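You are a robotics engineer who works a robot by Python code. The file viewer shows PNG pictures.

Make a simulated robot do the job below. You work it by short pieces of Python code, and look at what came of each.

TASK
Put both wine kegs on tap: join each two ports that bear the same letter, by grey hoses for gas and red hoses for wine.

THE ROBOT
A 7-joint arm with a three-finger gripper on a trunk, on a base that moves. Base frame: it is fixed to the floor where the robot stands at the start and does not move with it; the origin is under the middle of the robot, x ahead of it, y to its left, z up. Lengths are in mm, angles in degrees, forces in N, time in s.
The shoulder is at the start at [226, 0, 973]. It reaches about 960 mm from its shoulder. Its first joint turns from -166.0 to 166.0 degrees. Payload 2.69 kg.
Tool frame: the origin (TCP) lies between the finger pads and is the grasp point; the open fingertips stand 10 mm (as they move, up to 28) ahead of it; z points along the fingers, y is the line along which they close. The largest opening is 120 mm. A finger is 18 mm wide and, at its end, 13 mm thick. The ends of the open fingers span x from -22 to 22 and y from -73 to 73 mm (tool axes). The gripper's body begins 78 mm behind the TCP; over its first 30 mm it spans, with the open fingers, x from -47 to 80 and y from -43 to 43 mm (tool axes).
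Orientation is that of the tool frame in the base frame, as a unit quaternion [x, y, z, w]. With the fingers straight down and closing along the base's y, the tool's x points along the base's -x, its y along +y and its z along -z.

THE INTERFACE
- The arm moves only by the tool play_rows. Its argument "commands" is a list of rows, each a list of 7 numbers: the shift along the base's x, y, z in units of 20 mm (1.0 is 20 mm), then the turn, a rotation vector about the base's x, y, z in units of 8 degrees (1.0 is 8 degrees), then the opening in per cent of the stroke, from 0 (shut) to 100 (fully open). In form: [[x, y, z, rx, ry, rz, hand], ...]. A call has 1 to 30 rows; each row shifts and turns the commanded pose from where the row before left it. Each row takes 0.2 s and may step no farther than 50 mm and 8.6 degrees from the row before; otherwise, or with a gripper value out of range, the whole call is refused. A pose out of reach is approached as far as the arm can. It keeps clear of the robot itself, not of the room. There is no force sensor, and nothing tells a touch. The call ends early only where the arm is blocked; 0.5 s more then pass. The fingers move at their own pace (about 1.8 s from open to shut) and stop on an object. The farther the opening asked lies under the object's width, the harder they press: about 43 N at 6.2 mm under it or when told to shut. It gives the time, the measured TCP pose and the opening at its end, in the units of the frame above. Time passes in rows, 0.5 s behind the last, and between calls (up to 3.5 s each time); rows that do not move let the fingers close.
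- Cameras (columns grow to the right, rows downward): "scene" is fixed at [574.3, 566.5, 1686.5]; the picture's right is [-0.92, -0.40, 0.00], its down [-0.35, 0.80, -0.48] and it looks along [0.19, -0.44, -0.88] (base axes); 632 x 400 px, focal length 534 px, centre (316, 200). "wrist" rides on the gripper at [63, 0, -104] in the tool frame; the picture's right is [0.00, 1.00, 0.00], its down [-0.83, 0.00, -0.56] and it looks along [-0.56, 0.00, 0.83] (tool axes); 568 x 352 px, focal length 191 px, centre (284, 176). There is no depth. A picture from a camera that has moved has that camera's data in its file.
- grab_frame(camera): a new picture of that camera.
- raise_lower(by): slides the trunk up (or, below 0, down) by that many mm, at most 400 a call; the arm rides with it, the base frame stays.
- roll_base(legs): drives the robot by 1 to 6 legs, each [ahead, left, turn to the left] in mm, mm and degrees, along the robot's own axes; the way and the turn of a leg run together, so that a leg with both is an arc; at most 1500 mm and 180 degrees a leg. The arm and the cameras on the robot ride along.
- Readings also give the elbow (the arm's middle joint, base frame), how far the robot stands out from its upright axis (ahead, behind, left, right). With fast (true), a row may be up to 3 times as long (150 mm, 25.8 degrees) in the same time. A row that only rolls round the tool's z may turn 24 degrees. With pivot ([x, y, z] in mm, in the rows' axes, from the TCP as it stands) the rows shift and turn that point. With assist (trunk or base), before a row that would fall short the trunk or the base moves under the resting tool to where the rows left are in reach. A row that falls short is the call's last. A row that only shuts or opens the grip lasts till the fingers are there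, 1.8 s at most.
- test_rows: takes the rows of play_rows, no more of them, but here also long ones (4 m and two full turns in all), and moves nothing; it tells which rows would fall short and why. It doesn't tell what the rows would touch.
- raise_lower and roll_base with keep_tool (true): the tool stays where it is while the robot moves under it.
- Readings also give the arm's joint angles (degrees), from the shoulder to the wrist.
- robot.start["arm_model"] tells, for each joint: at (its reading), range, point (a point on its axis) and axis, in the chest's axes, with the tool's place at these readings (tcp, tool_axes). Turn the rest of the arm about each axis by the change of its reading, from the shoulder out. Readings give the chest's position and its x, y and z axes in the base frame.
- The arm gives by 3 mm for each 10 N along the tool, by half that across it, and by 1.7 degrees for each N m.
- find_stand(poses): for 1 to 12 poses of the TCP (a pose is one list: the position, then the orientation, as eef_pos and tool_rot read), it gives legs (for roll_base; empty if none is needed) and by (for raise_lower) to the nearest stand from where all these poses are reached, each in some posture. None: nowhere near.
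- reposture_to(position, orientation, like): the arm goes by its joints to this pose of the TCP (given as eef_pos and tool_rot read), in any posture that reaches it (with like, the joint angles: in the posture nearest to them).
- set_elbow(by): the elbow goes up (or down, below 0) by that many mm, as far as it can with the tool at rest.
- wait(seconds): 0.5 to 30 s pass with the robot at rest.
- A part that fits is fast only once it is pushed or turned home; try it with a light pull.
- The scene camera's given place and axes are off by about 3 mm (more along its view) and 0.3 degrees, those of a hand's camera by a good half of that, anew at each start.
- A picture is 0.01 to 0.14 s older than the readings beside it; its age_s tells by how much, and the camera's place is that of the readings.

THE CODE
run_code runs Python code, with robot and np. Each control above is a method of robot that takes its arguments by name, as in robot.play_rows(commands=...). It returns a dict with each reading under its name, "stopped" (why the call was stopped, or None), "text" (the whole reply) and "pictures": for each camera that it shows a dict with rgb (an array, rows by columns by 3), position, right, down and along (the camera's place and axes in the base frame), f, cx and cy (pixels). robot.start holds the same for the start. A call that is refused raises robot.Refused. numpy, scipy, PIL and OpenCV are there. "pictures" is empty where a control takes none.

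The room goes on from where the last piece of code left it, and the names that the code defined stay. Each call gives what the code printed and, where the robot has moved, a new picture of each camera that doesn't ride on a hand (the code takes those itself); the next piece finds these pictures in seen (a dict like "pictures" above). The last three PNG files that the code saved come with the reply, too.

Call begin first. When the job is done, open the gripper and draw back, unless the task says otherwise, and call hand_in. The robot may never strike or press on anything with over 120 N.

Request:
begin()

```text
The code runs in /workdir/runs/start0.
time_s: 0.0
eef_pos: [476.3, 142.5, 1130.3]
tool_rot: [0.0, 1.0, 0.001, 0.0]
finger_gap: 120.2
joint angles: [41.2, 122.5, -44.2, 106.6, -40.5, 115.2, -88.8]
elbow: [460.6, -172.0, 1188.7]
trunk travel left (down, up): [-550.0, 63.0]
robot x, y, heading: [3.2, -0.3, 0.1]
stands out: [543.0, 306.0, 306.0, 306.0]
chest position: [125.5, 0.1, 972.9]
chest axes: [[1.0, 0.0, 0.0], [0.0, 1.0, 0.0], [0.0, 0.0, 1.0]]
at 0 s; pictures: scene
```

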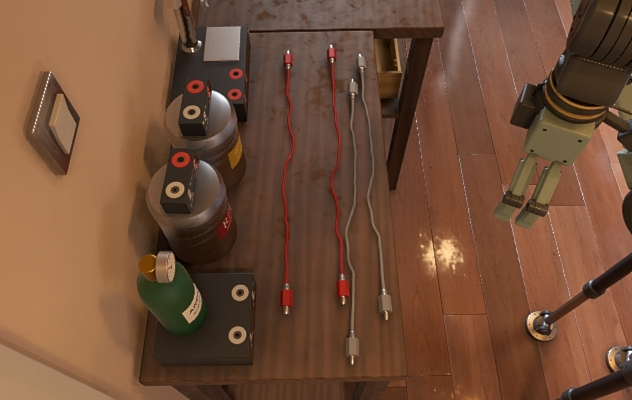

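```python
import numpy as np, cv2
from PIL import Image
s=robot.start
for k,v in s.items():
    if k not in('pictures',): print(k, v)
p=s['pictures']['scene']
print({k:v for k,v in p.items() if k!='rgb'})
Image.fromarray(p['rgb']).resize((632*3,400*3),Image.LANCZOS).save('scene3.png')
r=robot.grab_frame(camera='wrist')
w=r['pictures']['wrist']
print({k:v for k,v in w.items() if k!='rgb'})
Image.fromarray(w['rgb']).resize((568*2,352*2),Image.LANCZOS).save('wrist.png')
```

```text
stopped None
text time_s: 0.0
eef_pos: [476.3, 142.5, 1130.3]
tool_rot: [0.0, 1.0, 0.001, 0.0]
finger_gap: 120.2
joint angles: [41.2, 122.5, -44.2, 106.6, -40.5, 115.2, -88.8]
elbow: [460.6, -172.0, 1188.7]
trunk travel left (down, up): [-550.0, 63.0]
robot x, y, heading: [3.2, -0.3, 0.1]
stands out: [543.0, 306.0, 306.0, 306.0]
chest position: [125.5, 0.1, 972.9]
chest axes: [[1.0, 0.0, 0.0], [0.0, 1.0, 0.0], [0.0, 0.0, 1.0]]
time_s 0.0
eef_pos [476.3, 142.5, 1130.3]
tool_rot [0.0, 1.0, 0.001, 0.0]
finger_gap 120.2
joint angles [41.2, 122.5, -44.2, 106.6, -40.5, 115.2, -88.8]
elbow [460.6, -172.0, 1188.7]
trunk travel left (down, up) [-550.0, 63.0]
robot x, y, heading [3.2, -0.3, 0.1]
stands out [543.0, 306.0, 306.0, 306.0]
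chest position [125.5, 0.1, 972.9]
chest axes [[1.0, 0.0, 0.0], [0.0, 1.0, 0.0], [0.0, 0.0, 1.0]]
arm_model {'at': [41.15, 122.54, -44.23, 106.59, -40.53, 115.16, -88.79], 'range': [[-164.0, 164.0], [-66.0, 124.0], [-147.0, 147.0], [2.0, 147.0], [-164.0, 164.0], [-115.0, 115.0], [-172.0, 172.0]], 'point': [[100.0, 0.0, 100.0], [100.0, 0.0, 0.0], [168.6, -59.9, 58.1], [334.5, -172.2, 214.9], [355.4, -78.9, 288.2], [350.6, 142.6, 392.4], [350.6, 142.6, 322.4]], 'axis': [[0.0, 0.0, -1.0], [-0.658, -0.753, 0.0], [0.6348, -0.5547, 0.5379], [-0.754, -0.2927, 0.588], [-0.0195, 0.9048, 0.4254], [-0.9998, -0.0215, -0.0001], [0.0001, 0.0002, -1.0]], 'slides': [False, False, False, False, False, False, False], 'tcp': [350.6, 142.6, 157.0], 'tool_axes': [[-1.0, -0.0003, -0.0001], [-0.0003, 1.0, 0.0002], [0.0001, 0.0002, -1.0]]}
{'position': array([ 574.3,  566.5, 1686.5]), 'right': array([-0.9185, -0.3955,  0.    ]), 'down': array([-0.3461,  0.8038, -0.4839]), 'along': array([ 0.1914, -0.4445, -0.8751]), 'f': 534.5, 'cx': 316.0, 'cy': 200.0, 'age_s': 0.086}
{'position': array([ 414.8,  141.3, 1234.4]), 'right': array([-4.1e-03,  1.0e+00, -6.0e-04]), 'down': array([0.8307, 0.0038, 0.5568]), 'along': array([ 0.5568,  0.0019, -0.8307]), 'f': 190.6, 'cx': 284.0, 'cy': 176.0, 'age_s': 0.035}
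at 0 s; pictures: scene3.png, wrist.png
```

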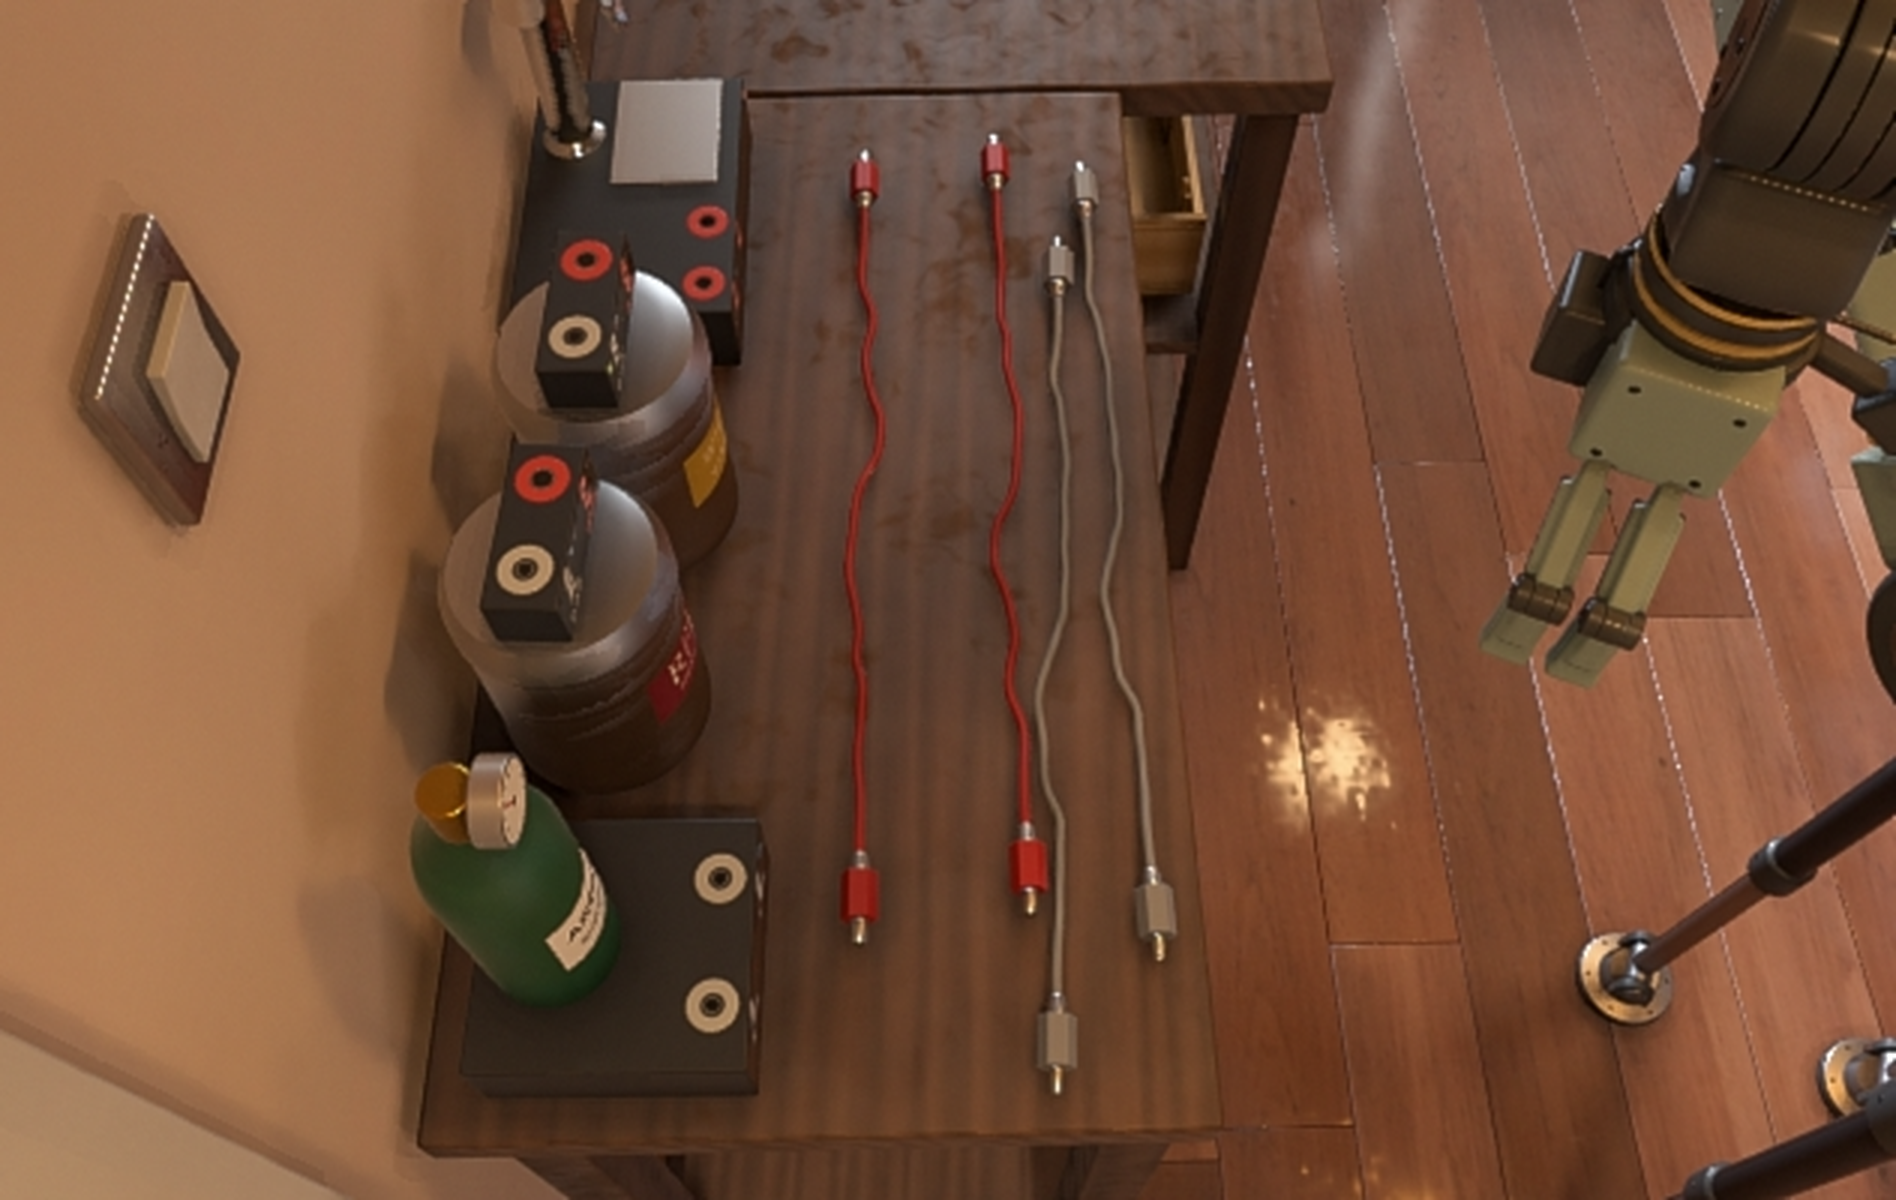

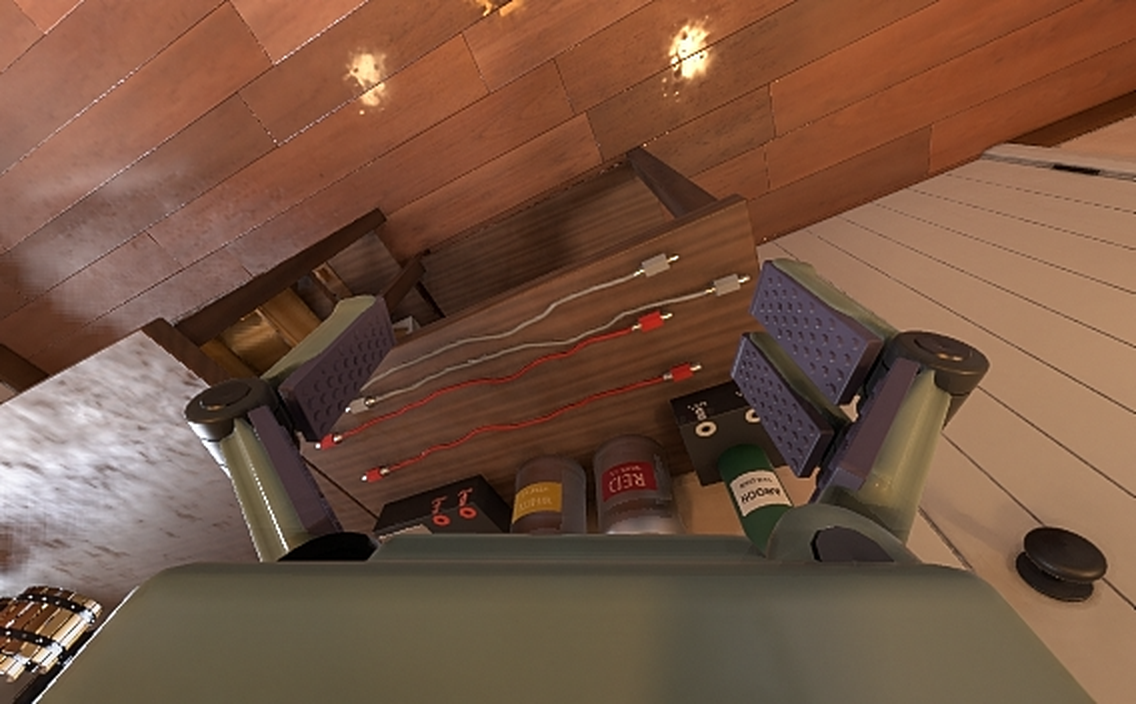

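```python
from scipy.spatial.transform import Rotation as Rot
np.set_printoptions(precision=1,suppress=True)
def ray(c,u,v):
    d=np.array(c['along'])+np.array(c['right'])*(u-c['cx'])/c['f']+np.array(c['down'])*(v-c['cy'])/c['f']
    return np.array(c['position'],float),d/np.linalg.norm(d)
def tri(obs):
    A=np.zeros((3,3));b=np.zeros(3);R=[]
    for c,u,v in obs:
        o,d=ray(c,u,v);M=np.eye(3)-np.outer(d,d);A+=M;b+=M@o;R.append((o,M))
    x=np.linalg.solve(A,b)
    return x,[round(float(np.linalg.norm(M@(x-o))),1) for o,M in R]
def onz(c,u,v,z):
    o,d=ray(c,u,v);return o+d*(z-o[2])/d[2]
def proj(c,P):
    q=np.array(P,float)-c['position'];z=q@c['along']
    return np.array([c['cx']+c['f']*(q@c['right'])/z,c['cy']+c['f']*(q@c['down'])/z])
S0=p;W0=w
for n,a,b in [('g1',(1156,910),(655,265)),('g2',(1057,1040),(727,285)),('r1',(1029,864),(650,321)),('r2',(860,893),(681,373)),('r2far',(865,177),(374,475)),('r1far',(994,158),(328,441)),('g2far',(1058,262),(360,406)),('gasport',(720,878),(706,429)),('tap1',(704,283),(467,512)),('tap2',(707,221),(442,520)),('corner',(1222,1128),(745,198))]:
    print(n,*tri([(S0,a[0]/3,a[1]/3),(W0,b[0]/2,b[1]/2)]))
```

```text
g1 [582.  249.3 789.5] [3.3, 3.3]
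g2 [607.1 342.1 791.4] [3.0, 3.0]
r1 [659.3 252.7 790.6] [3.1, 3.1]
r2 [742.9 307.9 793. ] [3.8, 3.8]
r2far [ 968.8 -195.3  796.1] [3.2, 3.2]
r1far [ 888.5 -251.7  793. ] [1.6, 1.6]
g2far [ 806.  -171.7  798.8] [1.6, 1.6]
gasport [808.8 343.7 839.1] [3.8, 3.8]
tap1 [1010.3  -27.9  839.7] [3.6, 3.6]
tap2 [1032.3  -75.4  841.6] [2.6, 2.6]
corner [507.4 346.3 771.8] [3.7, 3.7]
at 0 s; pictures: none, as the robot has not moved
```

```python
for n,uv,z in [('fr near',(1222,1128),780),('fr far',(1120,93),780),('back near',(418,1145),780),('nb table corner',(1332,78),800),('nb leg foot',(1178,568),0),('flange',(1625,975),0),('flange2',(1862,1078),0)]:
    print(n,onz(S0,uv[0]/3,uv[1]/3,z))
a=onz(S0,1222/3,1128/3,780);b=onz(S0,1120/3,93/3,780)
print(np.degrees(np.arctan2(*(a-b)[[1,0]]))-90)
am=s['arm_model']
AT=np.array(am['at']);PT=np.array(am['point']);AX=np.array(am['axis']);AX/=np.linalg.norm(AX,axis=1)[:,None];RG=np.array(am['range'])
TCP0=np.array(am['tcp']);R0=np.array(am['tool_axes']).T
def fk(q):
    R=np.eye(3);t=np.zeros(3);pts=[];axs=[]
    for i in range(7):
        pts.append(R@PT[i]+t);axs.append(R@AX[i])
        Ri=Rot.from_rotvec(AX[i]*np.radians(q[i]-AT[i])).as_matrix()
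        t=t+R@(PT[i]-Ri@PT[i]);R=R@Ri
    return R@TCP0+t,R@R0,np.array(pts),np.array(axs)
print(fk(np.zeros(7)))
import inspect
print([m for m in dir(robot) if not m.startswith('_')])
```

```text
fr near [504.6 349.7 780. ]
fr far [ 828.3 -363.8  780. ]
back near [903.4 531.1 780. ]
nb table corner [ 678.2 -422.9  800. ]
nb leg foot [ 704.  -441.5   -0. ]
flange [ 101.  -156.2    0. ]
flange2 [-145.9 -145.5    0. ]
24.39917019449473
(array([  99.9,   -0. , -955.4]), array([[-1.,  0.,  0.],
       [ 0.,  1.,  0.],
       [-0.,  0., -1.]]), array([[ 100. ,    0. ,  100. ],
       [ 100. ,    0. ,    0. ],
       [ 100. ,    0. , -108. ],
       [ 135.2,    0.1, -360. ],
       [  99.9,    0. , -475.2],
       [  99.9,    0. , -720. ],
       [  99.9,   -0. , -790. ]]), array([[ 0.,  0., -1.],
       [ 0., -1.,  0.],
       [ 0.,  0., -1.],
       [-0., -1., -0.],
       [-0.,  0., -1.],
       [-0., -1., -0.],
       [ 0.,  0., -1.]]))
['Refused', 'start']
at 0 s; pictures: none, as the robot has not moved
```

```python
H=np.radians(24.4)
TA=np.array([np.cos(H),np.sin(H),0]);TL=np.array([-np.sin(H),np.cos(H),0]);TZ=np.array([0,0,1.])
RT=np.c_[TA,TL,TZ]
def T2B(p): return RT@np.array(p,float)
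def B2T(p): return RT.T@np.array(p,float)
ST={}
def upd(r):
    ST.update({k:v for k,v in r.items() if k not in('pictures','text')})
    if r.get('stopped'): print('STOPPED',r['stopped'])
    return r
def show():
    R=RT.T@Rot.from_quat(ST['tool_rot']).as_matrix()
    print('t',ST['time_s'],'tcpT',B2T(ST['eef_pos']),'x',np.round(R[:,0],3).tolist(),'z',np.round(R[:,2],3).tolist(),'gap',ST['finger_gap'],'\n q',ST['joint angles'],'elbowT',B2T(ST['elbow']),'base',ST['robot x, y, heading'],'chestz',ST['chest position'][2])
r=upd(robot.roll_base(legs=[[0,0,24.3],[20,-250,0]]))
print(r['text']);show()
```

```text
time_s: 4.0
eef_pos: [497.5, 100.7, 1130.3]
tool_rot: [-0.204, 0.979, -0.001, 0.001]
finger_gap: 120.2
joint angles: [41.1, 122.5, -44.2, 106.6, -40.5, 115.2, -88.8]
elbow: [607.9, -195.6, 1190.1]
trunk travel left (down, up): [-550.0, 63.0]
robot x, y, heading: [119.2, -222.4, 23.3]
stands out: [543.0, 306.0, 306.0, 306.0]
chest position: [232.4, -170.0, 973.7]
chest axes: [[0.9175, 0.3978, 0.0], [-0.3978, 0.9175, 0.0001], [0.0001, -0.0001, 1.0]]
t 4.0 tcpT [ 494.7 -113.8 1130.3] x [-1.0, 0.015, -0.002] z [0.002, -0.002, -1.0] gap 120.2 
 q [41.1, 122.5, -44.2, 106.6, -40.5, 115.2, -88.8] elbowT [ 472.8 -429.3 1190.1] base [119.2, -222.4, 23.3] chestz 973.7
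at 4 s; pictures: scene
```

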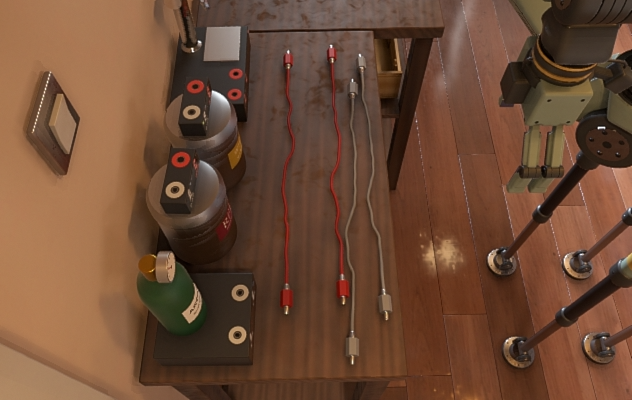

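```python
def chest(dz=0):
    return np.array(ST['chest position'])+[0,0,dz],np.array(ST['chest axes']).T
def ik(pT,RTt,q0,dz=0,da=0,it=60,qref=None):
    c,C=chest(dz);c=c+TA*da
    pc=C.T@(T2B(pT)-c);Rc=C.T@RT@RTt
    q=np.array(q0,float)
    for k in range(it):
        p_,R_,pts,axs=fk(q)
        e=np.r_[(pc-p_)/300,Rot.from_matrix(Rc@R_.T).as_rotvec()]
        if np.linalg.norm(e)<1e-3 and qref is None: break
        J=np.r_[np.cross(axs,p_-pts).T/300,axs.T]
        Jp=J.T@np.linalg.inv(J@J.T+1e-3*np.eye(6))
        dq=Jp@e
        if qref is not None and k<it-8: dq+=(np.eye(7)-Jp@J)@np.radians(qref-q)*0.3
        dq*=min(1,0.4/max(1e-9,np.abs(dq).max()))
        q=np.clip(q+np.degrees(dq),RG[:,0],RG[:,1])
    return q,np.linalg.norm(e)
def margin(q): return np.minimum(q-RG[:,0],RG[:,1]-q).min()
def elbowT(q,dz=0,da=0):
    c,C=chest(dz);return B2T(c+TA*da+C@fk(q)[2][3])
def Rxz(x,z):
    z=np.array(z,float);z/=np.linalg.norm(z);x=np.array(x,float);x-=z*(x@z);x/=np.linalg.norm(x)
    return np.c_[x,np.cross(z,x),z]
def Rins(th=0,az=0):
    # tool pitched th below the horizontal, azimuth az, camera up
    t=np.radians(th);a=np.radians(az)
    return Rxz([0,0,1],[np.cos(t)*np.cos(a),np.cos(t)*np.sin(a),-np.sin(t)])
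def Rpick(tipaz,th=0):
    t=np.radians(th);a=np.radians(tipaz);d=np.array([np.cos(a),np.sin(a),0])
    return Rxz(-d,d*np.sin(t)+np.array([0,0,-np.cos(t)]))
rng=np.random.default_rng(0)
poses={'pickL':((720,20,808),Rpick(90,10)),'pickR':((720,-560,808),Rpick(-90,10)),'gas':((860,30,865),Rins(10)),'tap':((900,-450,865),Rins(10)),'keg':((960,-220,1030),Rins(10))}
for dz in (60,-100):
  for n,(P,R) in poses.items():
    sol=[]
    for k in range(40):
        q,e=ik(P,R,rng.uniform(RG[:,0],RG[:,1])*0.8,dz=dz,it=40)
        if e<2e-3: sol.append(q)
    sol.sort(key=lambda q:-margin(q))
    print(dz,n,len(sol))
    for q in sol[:4]: print('   ',np.round(q),round(margin(q)),np.round(elbowT(q,dz)))
```

```text
60 pickL 5
    [ -74.   79.   79.   97.  -71. -105. -109.] 10 [378.  77. 973.]
    [  13.   61.  -60.   97.   65. -111.  -22.] 4 [ 563. -303.  876.]
    [ -65.  123.  124.   97. -114.  -61. -108.] 1 [ 405.   16. 1213.]
    [-164.  -66.  114.   97.   70. -106.  -20.] 0 [ 571. -320.  901.]
60 pickR 14
    [ -17.  104.  103.   93. -107.  -67.   17.] 20 [ 589. -190. 1113.]
    [ 74.  88. -88.  93.  79. -95. 107.] 20 [ 366. -592. 1026.]
    [-16.  75.  74.  93. -78. -97.  16.] 18 [ 588. -195.  948.]
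    [ -15.   71.   70.   93.  -74. -100.   17.] 15 [ 584. -203.  929.]
60 gas 28
    [-90.  81. 102. 105.   8. -17.  90.] 42 [280. 102. 972.]
    [-92.  68.  92. 105. -23. -19. 134.] 38 [270.  81. 898.]
    [  -6.   27.  -39.  105.  -38.  -67. -135.] 37 [ 428. -213.  727.]
    [  16.   51.  -78.  105.  -23.  -81. -111.] 34 [ 522. -303.  811.]
60 tap 28
    [-32.  67.  92. 107.  11. -76.  97.] 39 [ 542. -111.  891.]
    [-32.  70.  94. 107.  10. -76.  94.] 39 [ 548. -109.  907.]
    [-19.  32.  55. 107.  26. -64. 133.] 39 [ 449. -215.  740.]
    [  77.   86. -106.  107.  -13.  -30.  -80.] 38 [ 350. -596.  996.]
60 keg 18
    [  24.   48.  -37.  106.    3.  -68. -155.] 17 [ 511. -354.  815.]
    [-57. 109.  99. 106. -17. -45.  80.] 15 [ 461.   11. 1148.]
    [ 132.  -61. -122.  106.  -15.  -61.  140.] 5 [485. -38. 875.]
    [  48.  108.  -98.  106. -161.   53.   98.] 3 [ 495. -489. 1138.]
-100 pickL 16
    [ 19. 100. -75.  91. 103. -95. -17.] 20 [ 585. -342.  944.]
    [-75. 115.  90.  90.  75.  93.  74.] 9 [ 366.   52. 1024.]
    [ -73.  102.   77.   90.  -92. -106. -108.] 9 [381.  71. 955.]
    [-72.  96.  72.  90.  93. 111.  72.] 4 [390.  73. 925.]
-100 pickR 14
    [ -17.  106.   82.   87. -109.  -89.   17.] 18 [ 582. -190.  979.]
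    [ 73. 103. -79.  87. -87. 104. -77.] 11 [ 372. -578.  961.]
    [ -18.  115.   92.   87. -119.  -80.   21.] 9 [ 564. -193. 1027.]
    [ -18.  116.   92.   87. -120.  -80.   21.] 8 [ 563. -194. 1029.]
-100 gas 21
    [-84.  65.  64. 108. 130.  42. -18.] 34 [313.  74. 734.]
    [  -7.   47.  -38.  108.  -25.  -85. -142.] 30 [ 520. -200.  649.]
    [ 17.  97. -90. 108.  17. -89. -88.] 26 [ 592. -330.  918.]
    [   5.   57.  -56.  108.  -15.  -90. -129.] 25 [ 556. -256.  696.]
-100 tap 18
    [-30.  85.  81. 110. -10. -82. 101.] 33 [ 571. -107.  846.]
    [  0.  43.  29. 110.  19. -78. 151.] 21 [ 509. -275.  632.]
    [  3.  42.  25. 110.  20. -77. 154.] 18 [ 504. -287.  628.]
    [  60.   50.  -46.  110. -146.   58.   13.] 18 [ 405. -496.  662.]
-100 keg 24
    [  35.   83.  -52.   98.   26.  -73. -136.] 36 [ 548. -442.  849.]
    [-52.  94.  64.  98. -38. -60. 127.] 30 [492.   5. 914.]
    [  26.   73.  -39.   98.   18.  -77. -148.] 24 [ 566. -393.  797.]
    [  45.  100.  -70.   98.   36.  -62. -117.] 24 [ 510. -482.  949.]
at 4 s; pictures: none, as the robot has not moved
```

```python
def quatB(RTt): return Rot.from_matrix(RT@RTt).as_quat().tolist()
r=upd(robot.raise_lower(by=55));show()
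P=(700,-220,1170);R=Rins(10)
q,e=ik(P,R,[48,108,-98,106,19,-53,-82],qref=np.array([48,100,-98,106,19,-53,-82]));print(q,e,elbowT(q))
r=upd(robot.reposture_to(position=T2B(P).tolist(),orientation=quatB(R),like=q.tolist()));show()
PICS={}
def wrist(name=None,sc=2,crop=None,save=True):
    r=robot.grab_frame(camera='wrist');c=r['pictures']['wrist']
    if name:
        PICS[name]=c
        if save: savepic(c,name,sc,crop)
    return c
def savepic(c,name,sc=2,crop=None):
    im=Image.fromarray(c['rgb'])
    if crop: im=im.crop(crop)
    im.resize((im.width*sc,im.height*sc),Image.BICUBIC).save(name+'.png')
c=wrist('w1',3)
```

```text
t 5.3 tcpT [ 494.2 -114.1 1184.2] x [-1.0, 0.017, -0.0] z [0.0, 0.002, -1.0] gap 120.2 
 q [41.2, 122.6, -44.3, 106.5, -40.5, 115.1, -88.9] elbowT [ 468.3 -430.6 1241.3] base [119.4, -222.6, 23.3] chestz 1027.5
[ 74.  111.1 -54.4 143.6  51.3 -76.7 -94.4] 6.170676963289221e-16 [ 356.2 -562.3 1175.9]
Traceback (most recent call last):
  File "code6", line 6, in <module>
    r=upd(robot.reposture_to(position=T2B(P).tolist(),orientation=quatB(R),like=q.tolist()));show()
          ~~~~~~~~~~~~~~~~~~^^^^^^^^^^^^^^^^^^^^^^^^^^^^^^^^^^^^^^^^^^^^^^^^^^^^^^^^^^^^^^^
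Refused: it found no way there; nothing moved
at 5 s; pictures: scene
```

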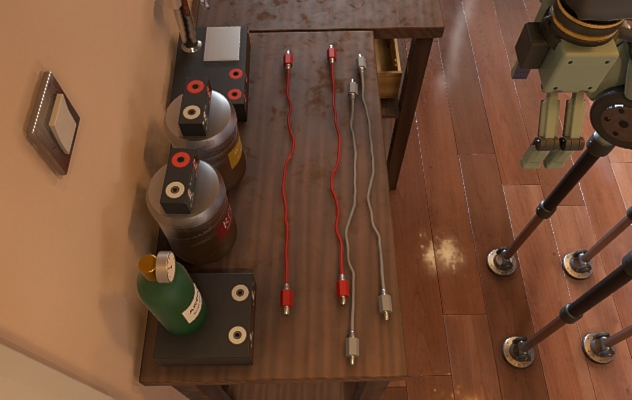

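```python
def fkT(q):
    c,C=chest();p_,R_,pts,_=fk(np.array(q,float))
    return B2T(c+C@p_),RT.T@C@R_,np.array([B2T(c+C@x) for x in pts])
q0=np.array(ST['joint angles']);q1=np.array([62,105,-70,132,35,-65,-90.])
for t in np.linspace(0,1,9):
    qq=q0+(q1-q0)*t;P_,R_,pts=fkT(qq);print(np.round(qq),P_,np.round(R_[:,2],2).tolist(),'elb',pts[3],'wr',pts[5])
```

```text
[ 41. 123. -44. 106. -40. 115. -89.] [ 496.4 -113.9 1184.6] [-0.0, 0.0, -1.0] elb [ 474.4 -428.5 1242.6] wr [ 496.6 -114.1 1420. ]
[ 44. 120. -48. 110. -31.  93. -89.] [ 470.8  -42.7 1173.4] [-0.19, 0.34, -0.92] elb [ 473.4 -444.1 1230.1] wr [ 516.5 -122.4 1390.1]
[ 46. 118. -51. 113. -22.  70. -89.] [ 457.7   18.9 1195.9] [-0.32, 0.64, -0.69] elb [ 471.  -459.5 1217.2] wr [ 533.6 -132.7 1359.3]
[ 49. 116. -54. 116. -12.  48. -89.] [ 474.7   61.2 1239.8] [-0.31, 0.87, -0.37] elb [ 467.3 -474.8 1203.9] wr [ 547.6 -144.6 1327.9]
[ 52. 114. -57. 119.  -3.  25. -89.] [ 528.5   75.6 1283.6] [-0.13, 0.99, -0.05] elb [ 462.2 -489.8 1190.2] wr [ 558.4 -157.5 1296.2]
[ 54. 112. -60. 122.   7.   3. -90.] [ 611.    56.4 1304.6] [0.19, 0.97, 0.17] elb [ 455.9 -504.3 1176.2] wr [ 565.8 -171.2 1264.5]
[ 57. 109. -64. 126.  16. -20. -90.] [ 700.9    2.8 1286.8] [0.56, 0.8, 0.23] elb [ 448.2 -518.3 1161.8] wr [ 569.7 -185.1 1233.2]
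[ 59. 107. -67. 129.  26. -42. -90.] [ 771.1  -79.  1228. ] [0.85, 0.51, 0.11] elb [ 439.4 -531.7 1147.2] wr [ 570.1 -198.9 1202.6]
[ 62. 105. -70. 132.  35. -65. -90.] [ 797.8 -177.5 1141.3] [0.98, 0.15, -0.13] elb [ 429.3 -544.2 1132.3] wr [ 567.1 -212.2 1172.9]
at 5 s; pictures: none, as the robot has not moved
```

```python
PICS={}
def wrist(name=None,sc=2,crop=None,save=True):
    r=robot.grab_frame(camera='wrist');c=r['pictures']['wrist']
    if 'eef_pos' in r: upd(r)
    c['tcp']=B2T(ST['eef_pos']);c['R']=RT.T@Rot.from_quat(ST['tool_rot']).as_matrix()
    if name:
        PICS[name]=c
        if save: savepic(c,name,sc,crop)
    return c
def savepic(c,name,sc=2,crop=None):
    im=Image.fromarray(c['rgb'])
    if crop: im=im.crop(crop)
    im.resize((im.width*sc,im.height*sc),Image.BICUBIC).save(name+'.png')
def goq(qq):
    P_,R_,_=fkT(qq)
    return upd(robot.reposture_to(position=T2B(P_).tolist(),orientation=quatB(R_),like=list(map(float,qq))))
for t in (0.25,0.5,0.75,1.0):
    goq(q0+(q1-q0)*t);show()
c=wrist('w1',3)
```

```text
t 7.0 tcpT [ 456.7   17.9 1195.8] x [-0.915, -0.025, 0.403] z [-0.324, 0.64, -0.697] gap 120.2 
 q [44.2, 116.0, -50.0, 112.9, -24.5, 71.4, -86.5] elbowT [ 483.9 -455.4 1209.8] base [119.3, -222.7, 23.3] chestz 1030.5
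t 8.7 tcpT [ 527.8   75.1 1287.5] x [-0.668, -0.049, 0.742] z [-0.129, 0.99, -0.052] gap 120.2 
 q [50.6, 112.6, -56.2, 118.8, -7.4, 25.5, -85.3] elbowT [ 465.8 -492.8 1183.8] base [119.3, -222.6, 23.3] chestz 1027.7
Traceback (most recent call last):
  File "code8", line 19, in <module>
    goq(q0+(q1-q0)*t);show()
    ~~~^^^^^^^^^^^^^^
  File "code8", line 17, in goq
    return upd(robot.reposture_to(position=T2B(P_).tolist(),orientation=quatB(R_),like=list(map(float,qq))))
               ~~~~~~~~~~~~~~~~~~^^^^^^^^^^^^^^^^^^^^^^^^^^^^^^^^^^^^^^^^^^^^^^^^^^^^^^^^^^^^^^^^^^^^^^^^^^
Refused: it found no way there; nothing moved
at 9 s; pictures: scene
```

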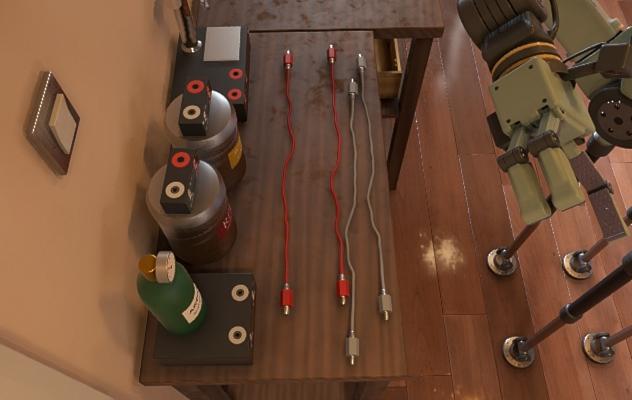

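```python
def cur(): return B2T(ST['eef_pos']),RT.T@Rot.from_quat(ST['tool_rot']).as_matrix()
HAND=[100.0]
def mkrows(way,hand=None,step=40,astep=7,start=None):
    P0,R0_=start if start is not None else cur();rows=[]
    h=HAND[0] if hand is None else hand
    for P1,R1 in way:
        P1=np.array(P1,float) if P1 is not None else P0;R1=R0_ if R1 is None else R1
        rv=Rot.from_matrix(R1@R0_.T).as_rotvec();d=P1-P0
        n=max(1,int(np.ceil(max(np.linalg.norm(d)/step,np.degrees(np.linalg.norm(rv))/astep))))
        for i in range(n): rows.append([*(RT@d/n/20).tolist(),*(RT@np.degrees(rv)/n/8).tolist(),float(h)])
        P0,R0_=P1,R1
    return rows
way=[fkT(q0+(q1-q0)*t)[:2] for t in np.linspace(0.5,1,9)[1:]]
rows=mkrows(way);print(len(rows))
print(robot.test_rows(commands=rows)['text'])
```

```text
16
every row is in reach
at 9 s; pictures: scene
```

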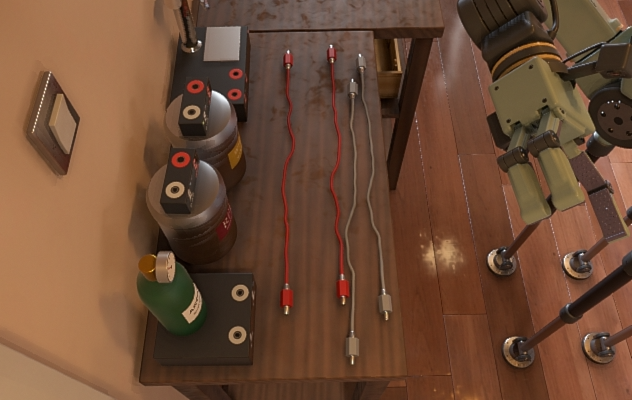

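```python
def play(rows,**k):
    for i in range(0,len(rows),30):
        r=upd(robot.play_rows(commands=rows[i:i+30],**k))
        if r.get('stopped'): print(r['text']);break
    return r
r=play(rows);show();print(r['text']);print(list(r['pictures']))
c=wrist('w1',3)
```

```text
t 12.6 tcpT [ 795.6 -175.7 1140.4] x [0.158, -0.127, 0.979] z [0.98, 0.146, -0.139] gap 120.2 
 q [63.3, 108.9, -71.4, 131.9, 35.5, -62.6, -86.1] elbowT [ 417.7 -542.3 1152.4] base [119.3, -222.6, 23.3] chestz 1027.7
time_s: 12.6
eef_pos: [797.1, 168.7, 1140.4]
tool_rot: [0.738, 0.159, 0.614, -0.232]
finger_gap: 120.2
joint angles: [63.3, 108.9, -71.4, 131.9, 35.5, -62.6, -86.1]
elbow: [604.4, -321.3, 1152.4]
joints allow a turn about the tool's z of: [360.0, -30.0]
trunk travel left (down, up): [-605.0, 8.0]
robot x, y, heading: [119.3, -222.6, 23.3]
stands out: [803.0, 306.0, 306.0, 353.0]
chest position: [233.5, -169.6, 1027.7]
chest axes: [[0.9175, 0.3978, 0.0], [-0.3978, 0.9175, 0.0], [-0.0001, 0.0, 1.0]]
[]
at 13 s; pictures: scene, w1.png
```

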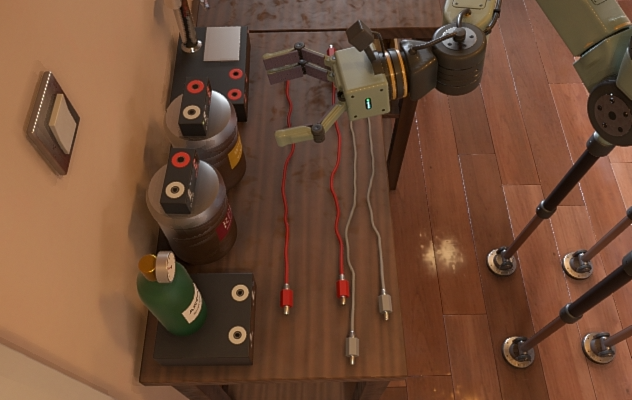

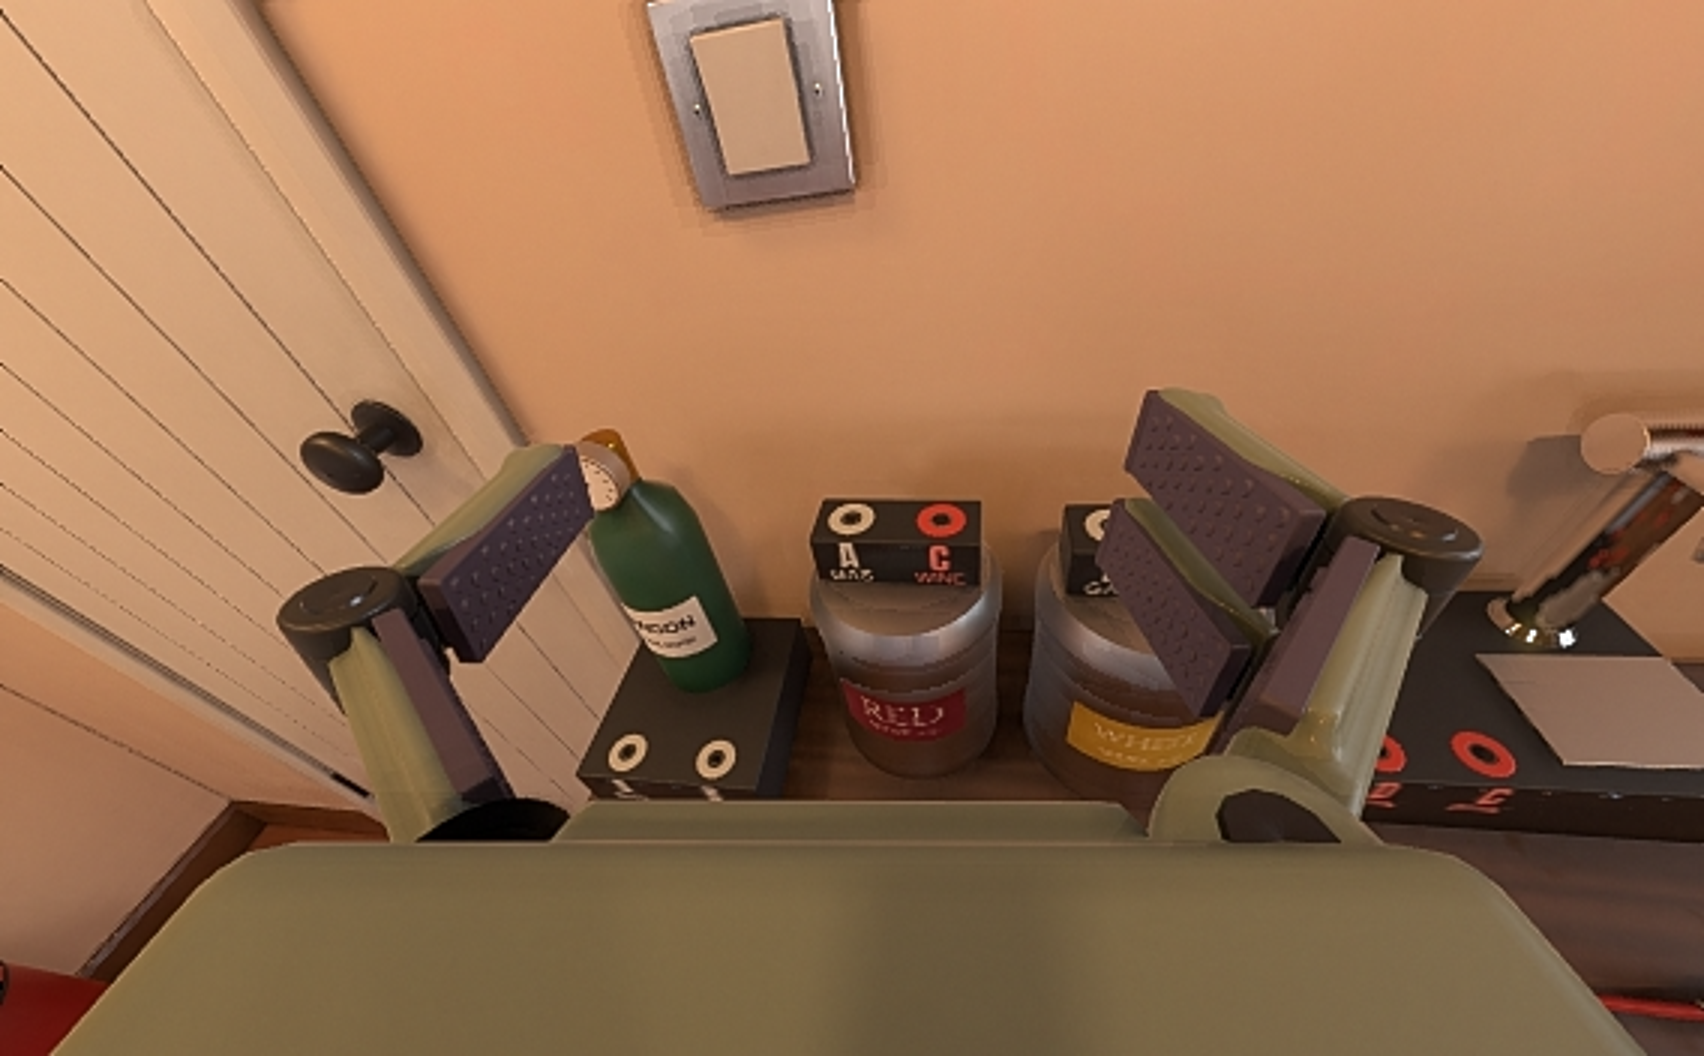

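```python
def triT(obs):
    x,e=tri(obs);return B2T(x),e
c=PICS['w1']
for n,a,b in [('k1gas',(524,569),(851,518)),('k1wine',(542,479),(941,519)),('gasL',(712,1005),(628,752)),('gasR',(720,878),(715,759)),('tapR',(707,221),(1483,753)),('bottletop',(441,790),(603,437)),('switch corner',(195,522),(705,208)),('tapcol',(574,140),(1533,622))]:
    print(n,*triT([(S0,a[0]/3,a[1]/3),(c,b[0]/3,b[1]/3)]))
```

```text
k1gas [ 963.6 -130.6  988.2] [1.4, 1.4]
k1wine [ 960.3 -185.1  988.3] [1.9, 1.9]
gasL [879.7  51.1 834.1] [1.3, 1.3]
gasR [878.6 -19.3 834.6] [1.1, 1.1]
tapR [ 910.7 -498.8  836.6] [2.0, 2.0]
bottletop [ 969.9   13.3 1050.5] [2.6, 2.6]
switch corner [1047.7  -60.4 1148.5] [0.7, 0.7]
tapcol [1011.3 -582.7  834.5] [4.1, 4.1]
at 13 s; pictures: none, as the robot has not moved
```

```python
for n,a,z in [('k2gas',(574,337),988),('k2wine',(586,260),988),('tapL',(704,283),835),('tapR',(707,221),835)]:
    print(n,B2T(onz(S0,a[0]/3,a[1]/3,z)))
def go(P=None,R=None,hand=None,step=40,astep=7,test=False,quiet=False,via=()):
    if hand is not None: HAND[0]=hand
    rows=mkrows(list(via)+[(P,R)],step=step,astep=astep)
    if test:
        t=robot.test_rows(commands=rows[:30])['text']
        if 'every row is in reach' not in t: print('TEST:',t);return None
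    r=play(rows)
    if not quiet: show()
    return r
go((870,-158,1040),Rins(10),test=True);wrist('k1a',3)
go((870,-305,1040),Rins(10),test=True);wrist('k2a',3)
```

```text
k2gas [ 951.1 -276.   988. ]
k2wine [ 949.5 -330.6  988. ]
tapL [ 909.4 -442.1  835. ]
tapR [ 910.3 -497.7  835. ]
t 13.8 tcpT [ 872.3 -159.3 1038.8] x [0.168, -0.002, 0.986] z [0.986, 0.003, -0.168] gap 120.2 
 q [47.6, 106.0, -90.5, 121.9, 20.6, -71.1, -83.9] elbowT [ 498.1 -488.5 1126.5] base [119.3, -222.6, 23.3] chestz 1027.7
t 15.0 tcpT [ 871.2 -304.1 1041.9] x [0.176, 0.001, 0.984] z [0.984, 0.005, -0.176] gap 120.2 
 q [69.3, 104.9, -89.2, 123.4, 20.1, -51.6, -88.5] elbowT [ 393.5 -566.5 1122.4] base [119.3, -222.6, 23.3] chestz 1029.4
at 15 s; pictures: scene, k1a.png, k2a.png
```

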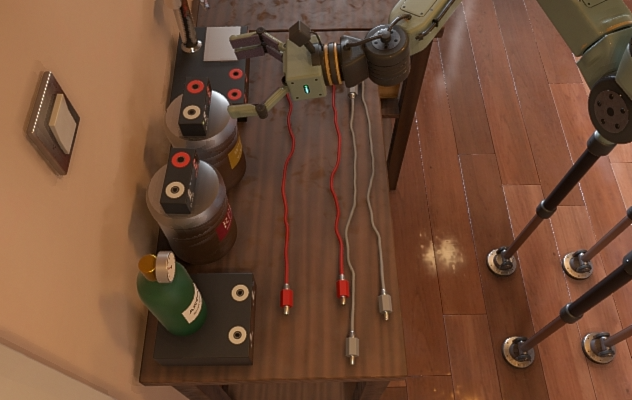

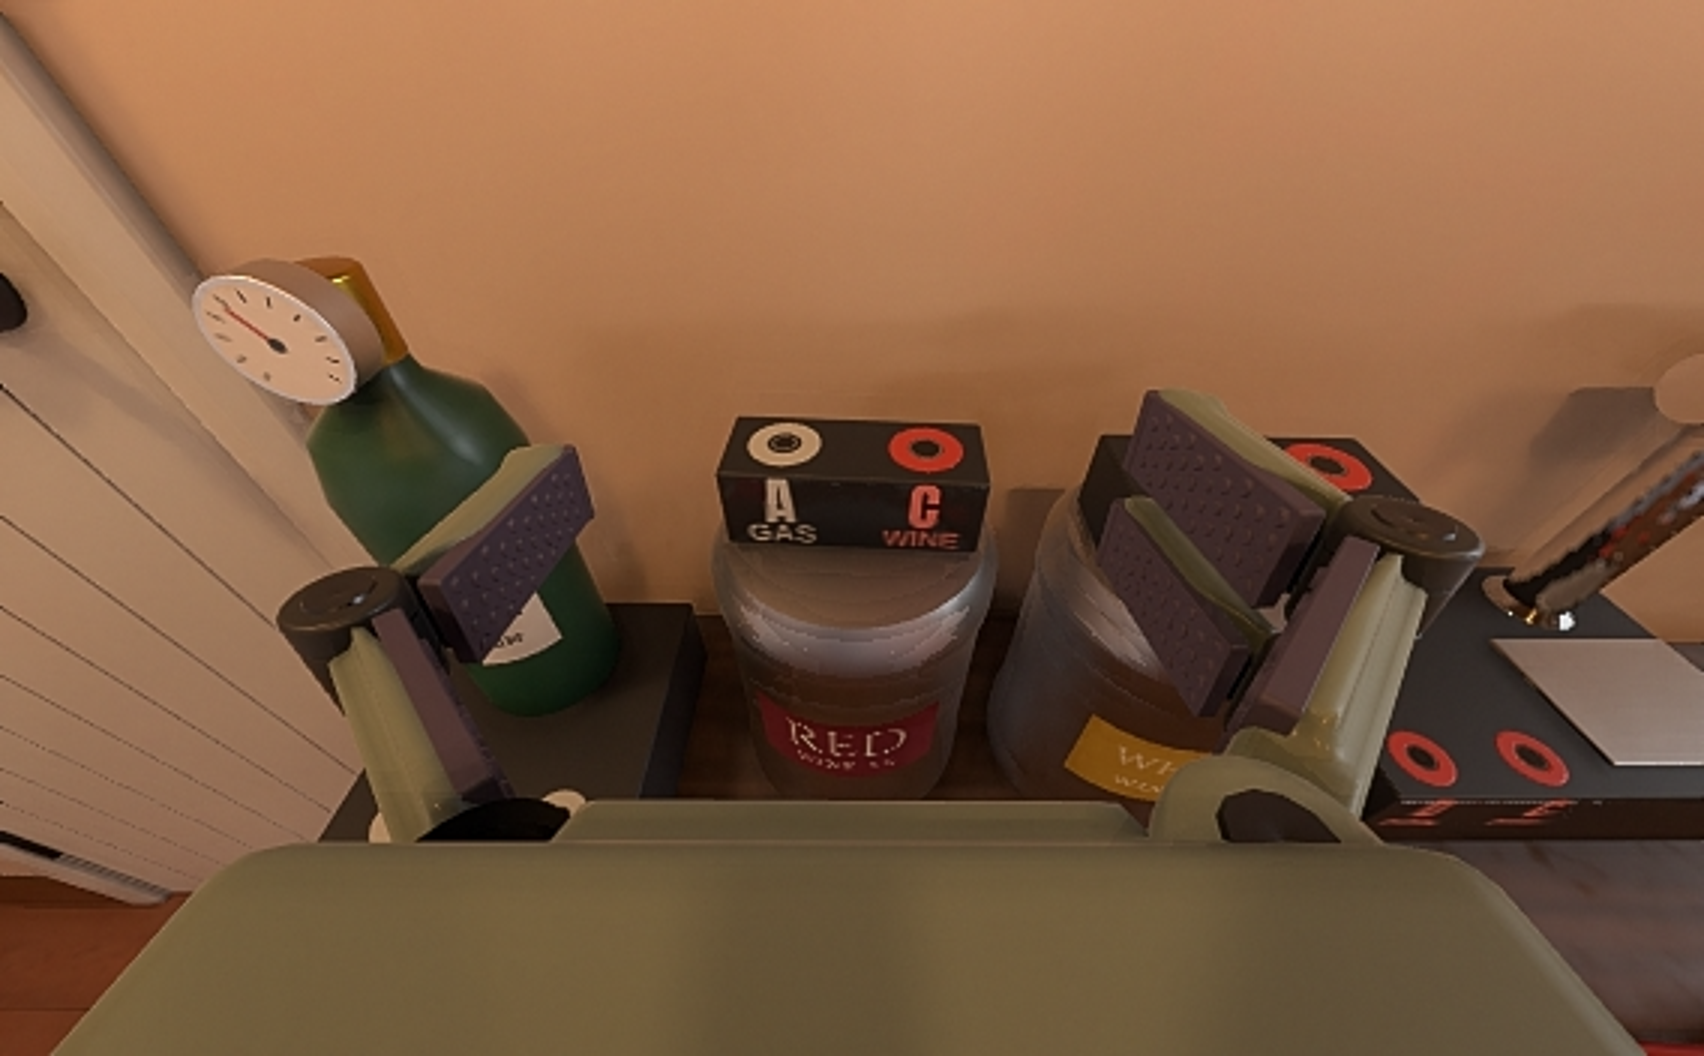

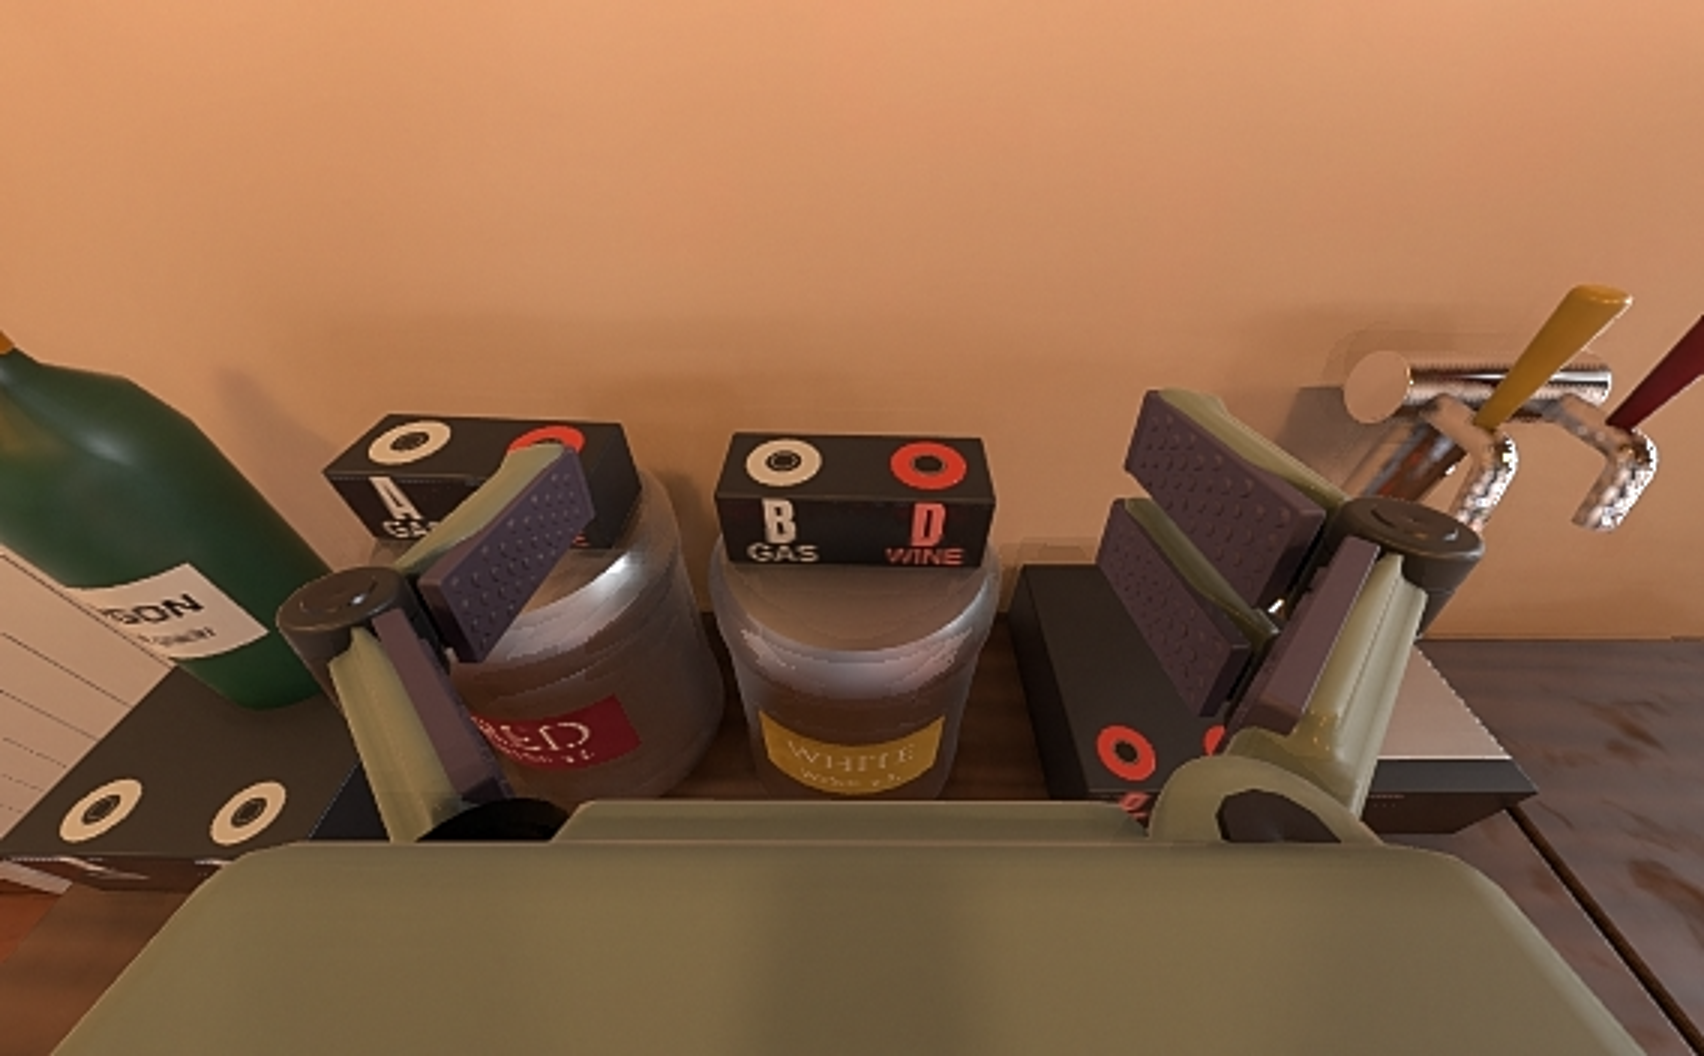

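```python
go((820,-470,890),Rins(10),test=True,via=[((800,-400,1000),Rins(10))]);wrist('tapa',3)
go((800,15,890),Rins(10),test=True,via=[((780,-400,930),Rins(10)),((780,-50,930),Rins(10))]);wrist('gasa',3)
```

```text
t 17.1 tcpT [ 818.7 -473.2  887.7] x [0.175, -0.003, 0.984] z [0.984, -0.009, -0.175] gap 120.2 
 q [92.0, 84.3, -102.6, 120.0, -4.6, -28.6, -92.0] elbowT [ 258.7 -610.3  986.3] base [119.3, -222.6, 23.3] chestz 1029.4
t 20.3 tcpT [799.1  15.4 891.6] x [0.176, -0.001, 0.984] z [0.984, -0.008, -0.176] gap 120.2 
 q [19.9, 77.8, -97.7, 117.8, -4.0, -97.8, -87.5] elbowT [ 583.  -344.5  945.1] base [119.3, -222.6, 23.3] chestz 1028.1
at 20 s; pictures: scene, tapa.png, gasa.png
```

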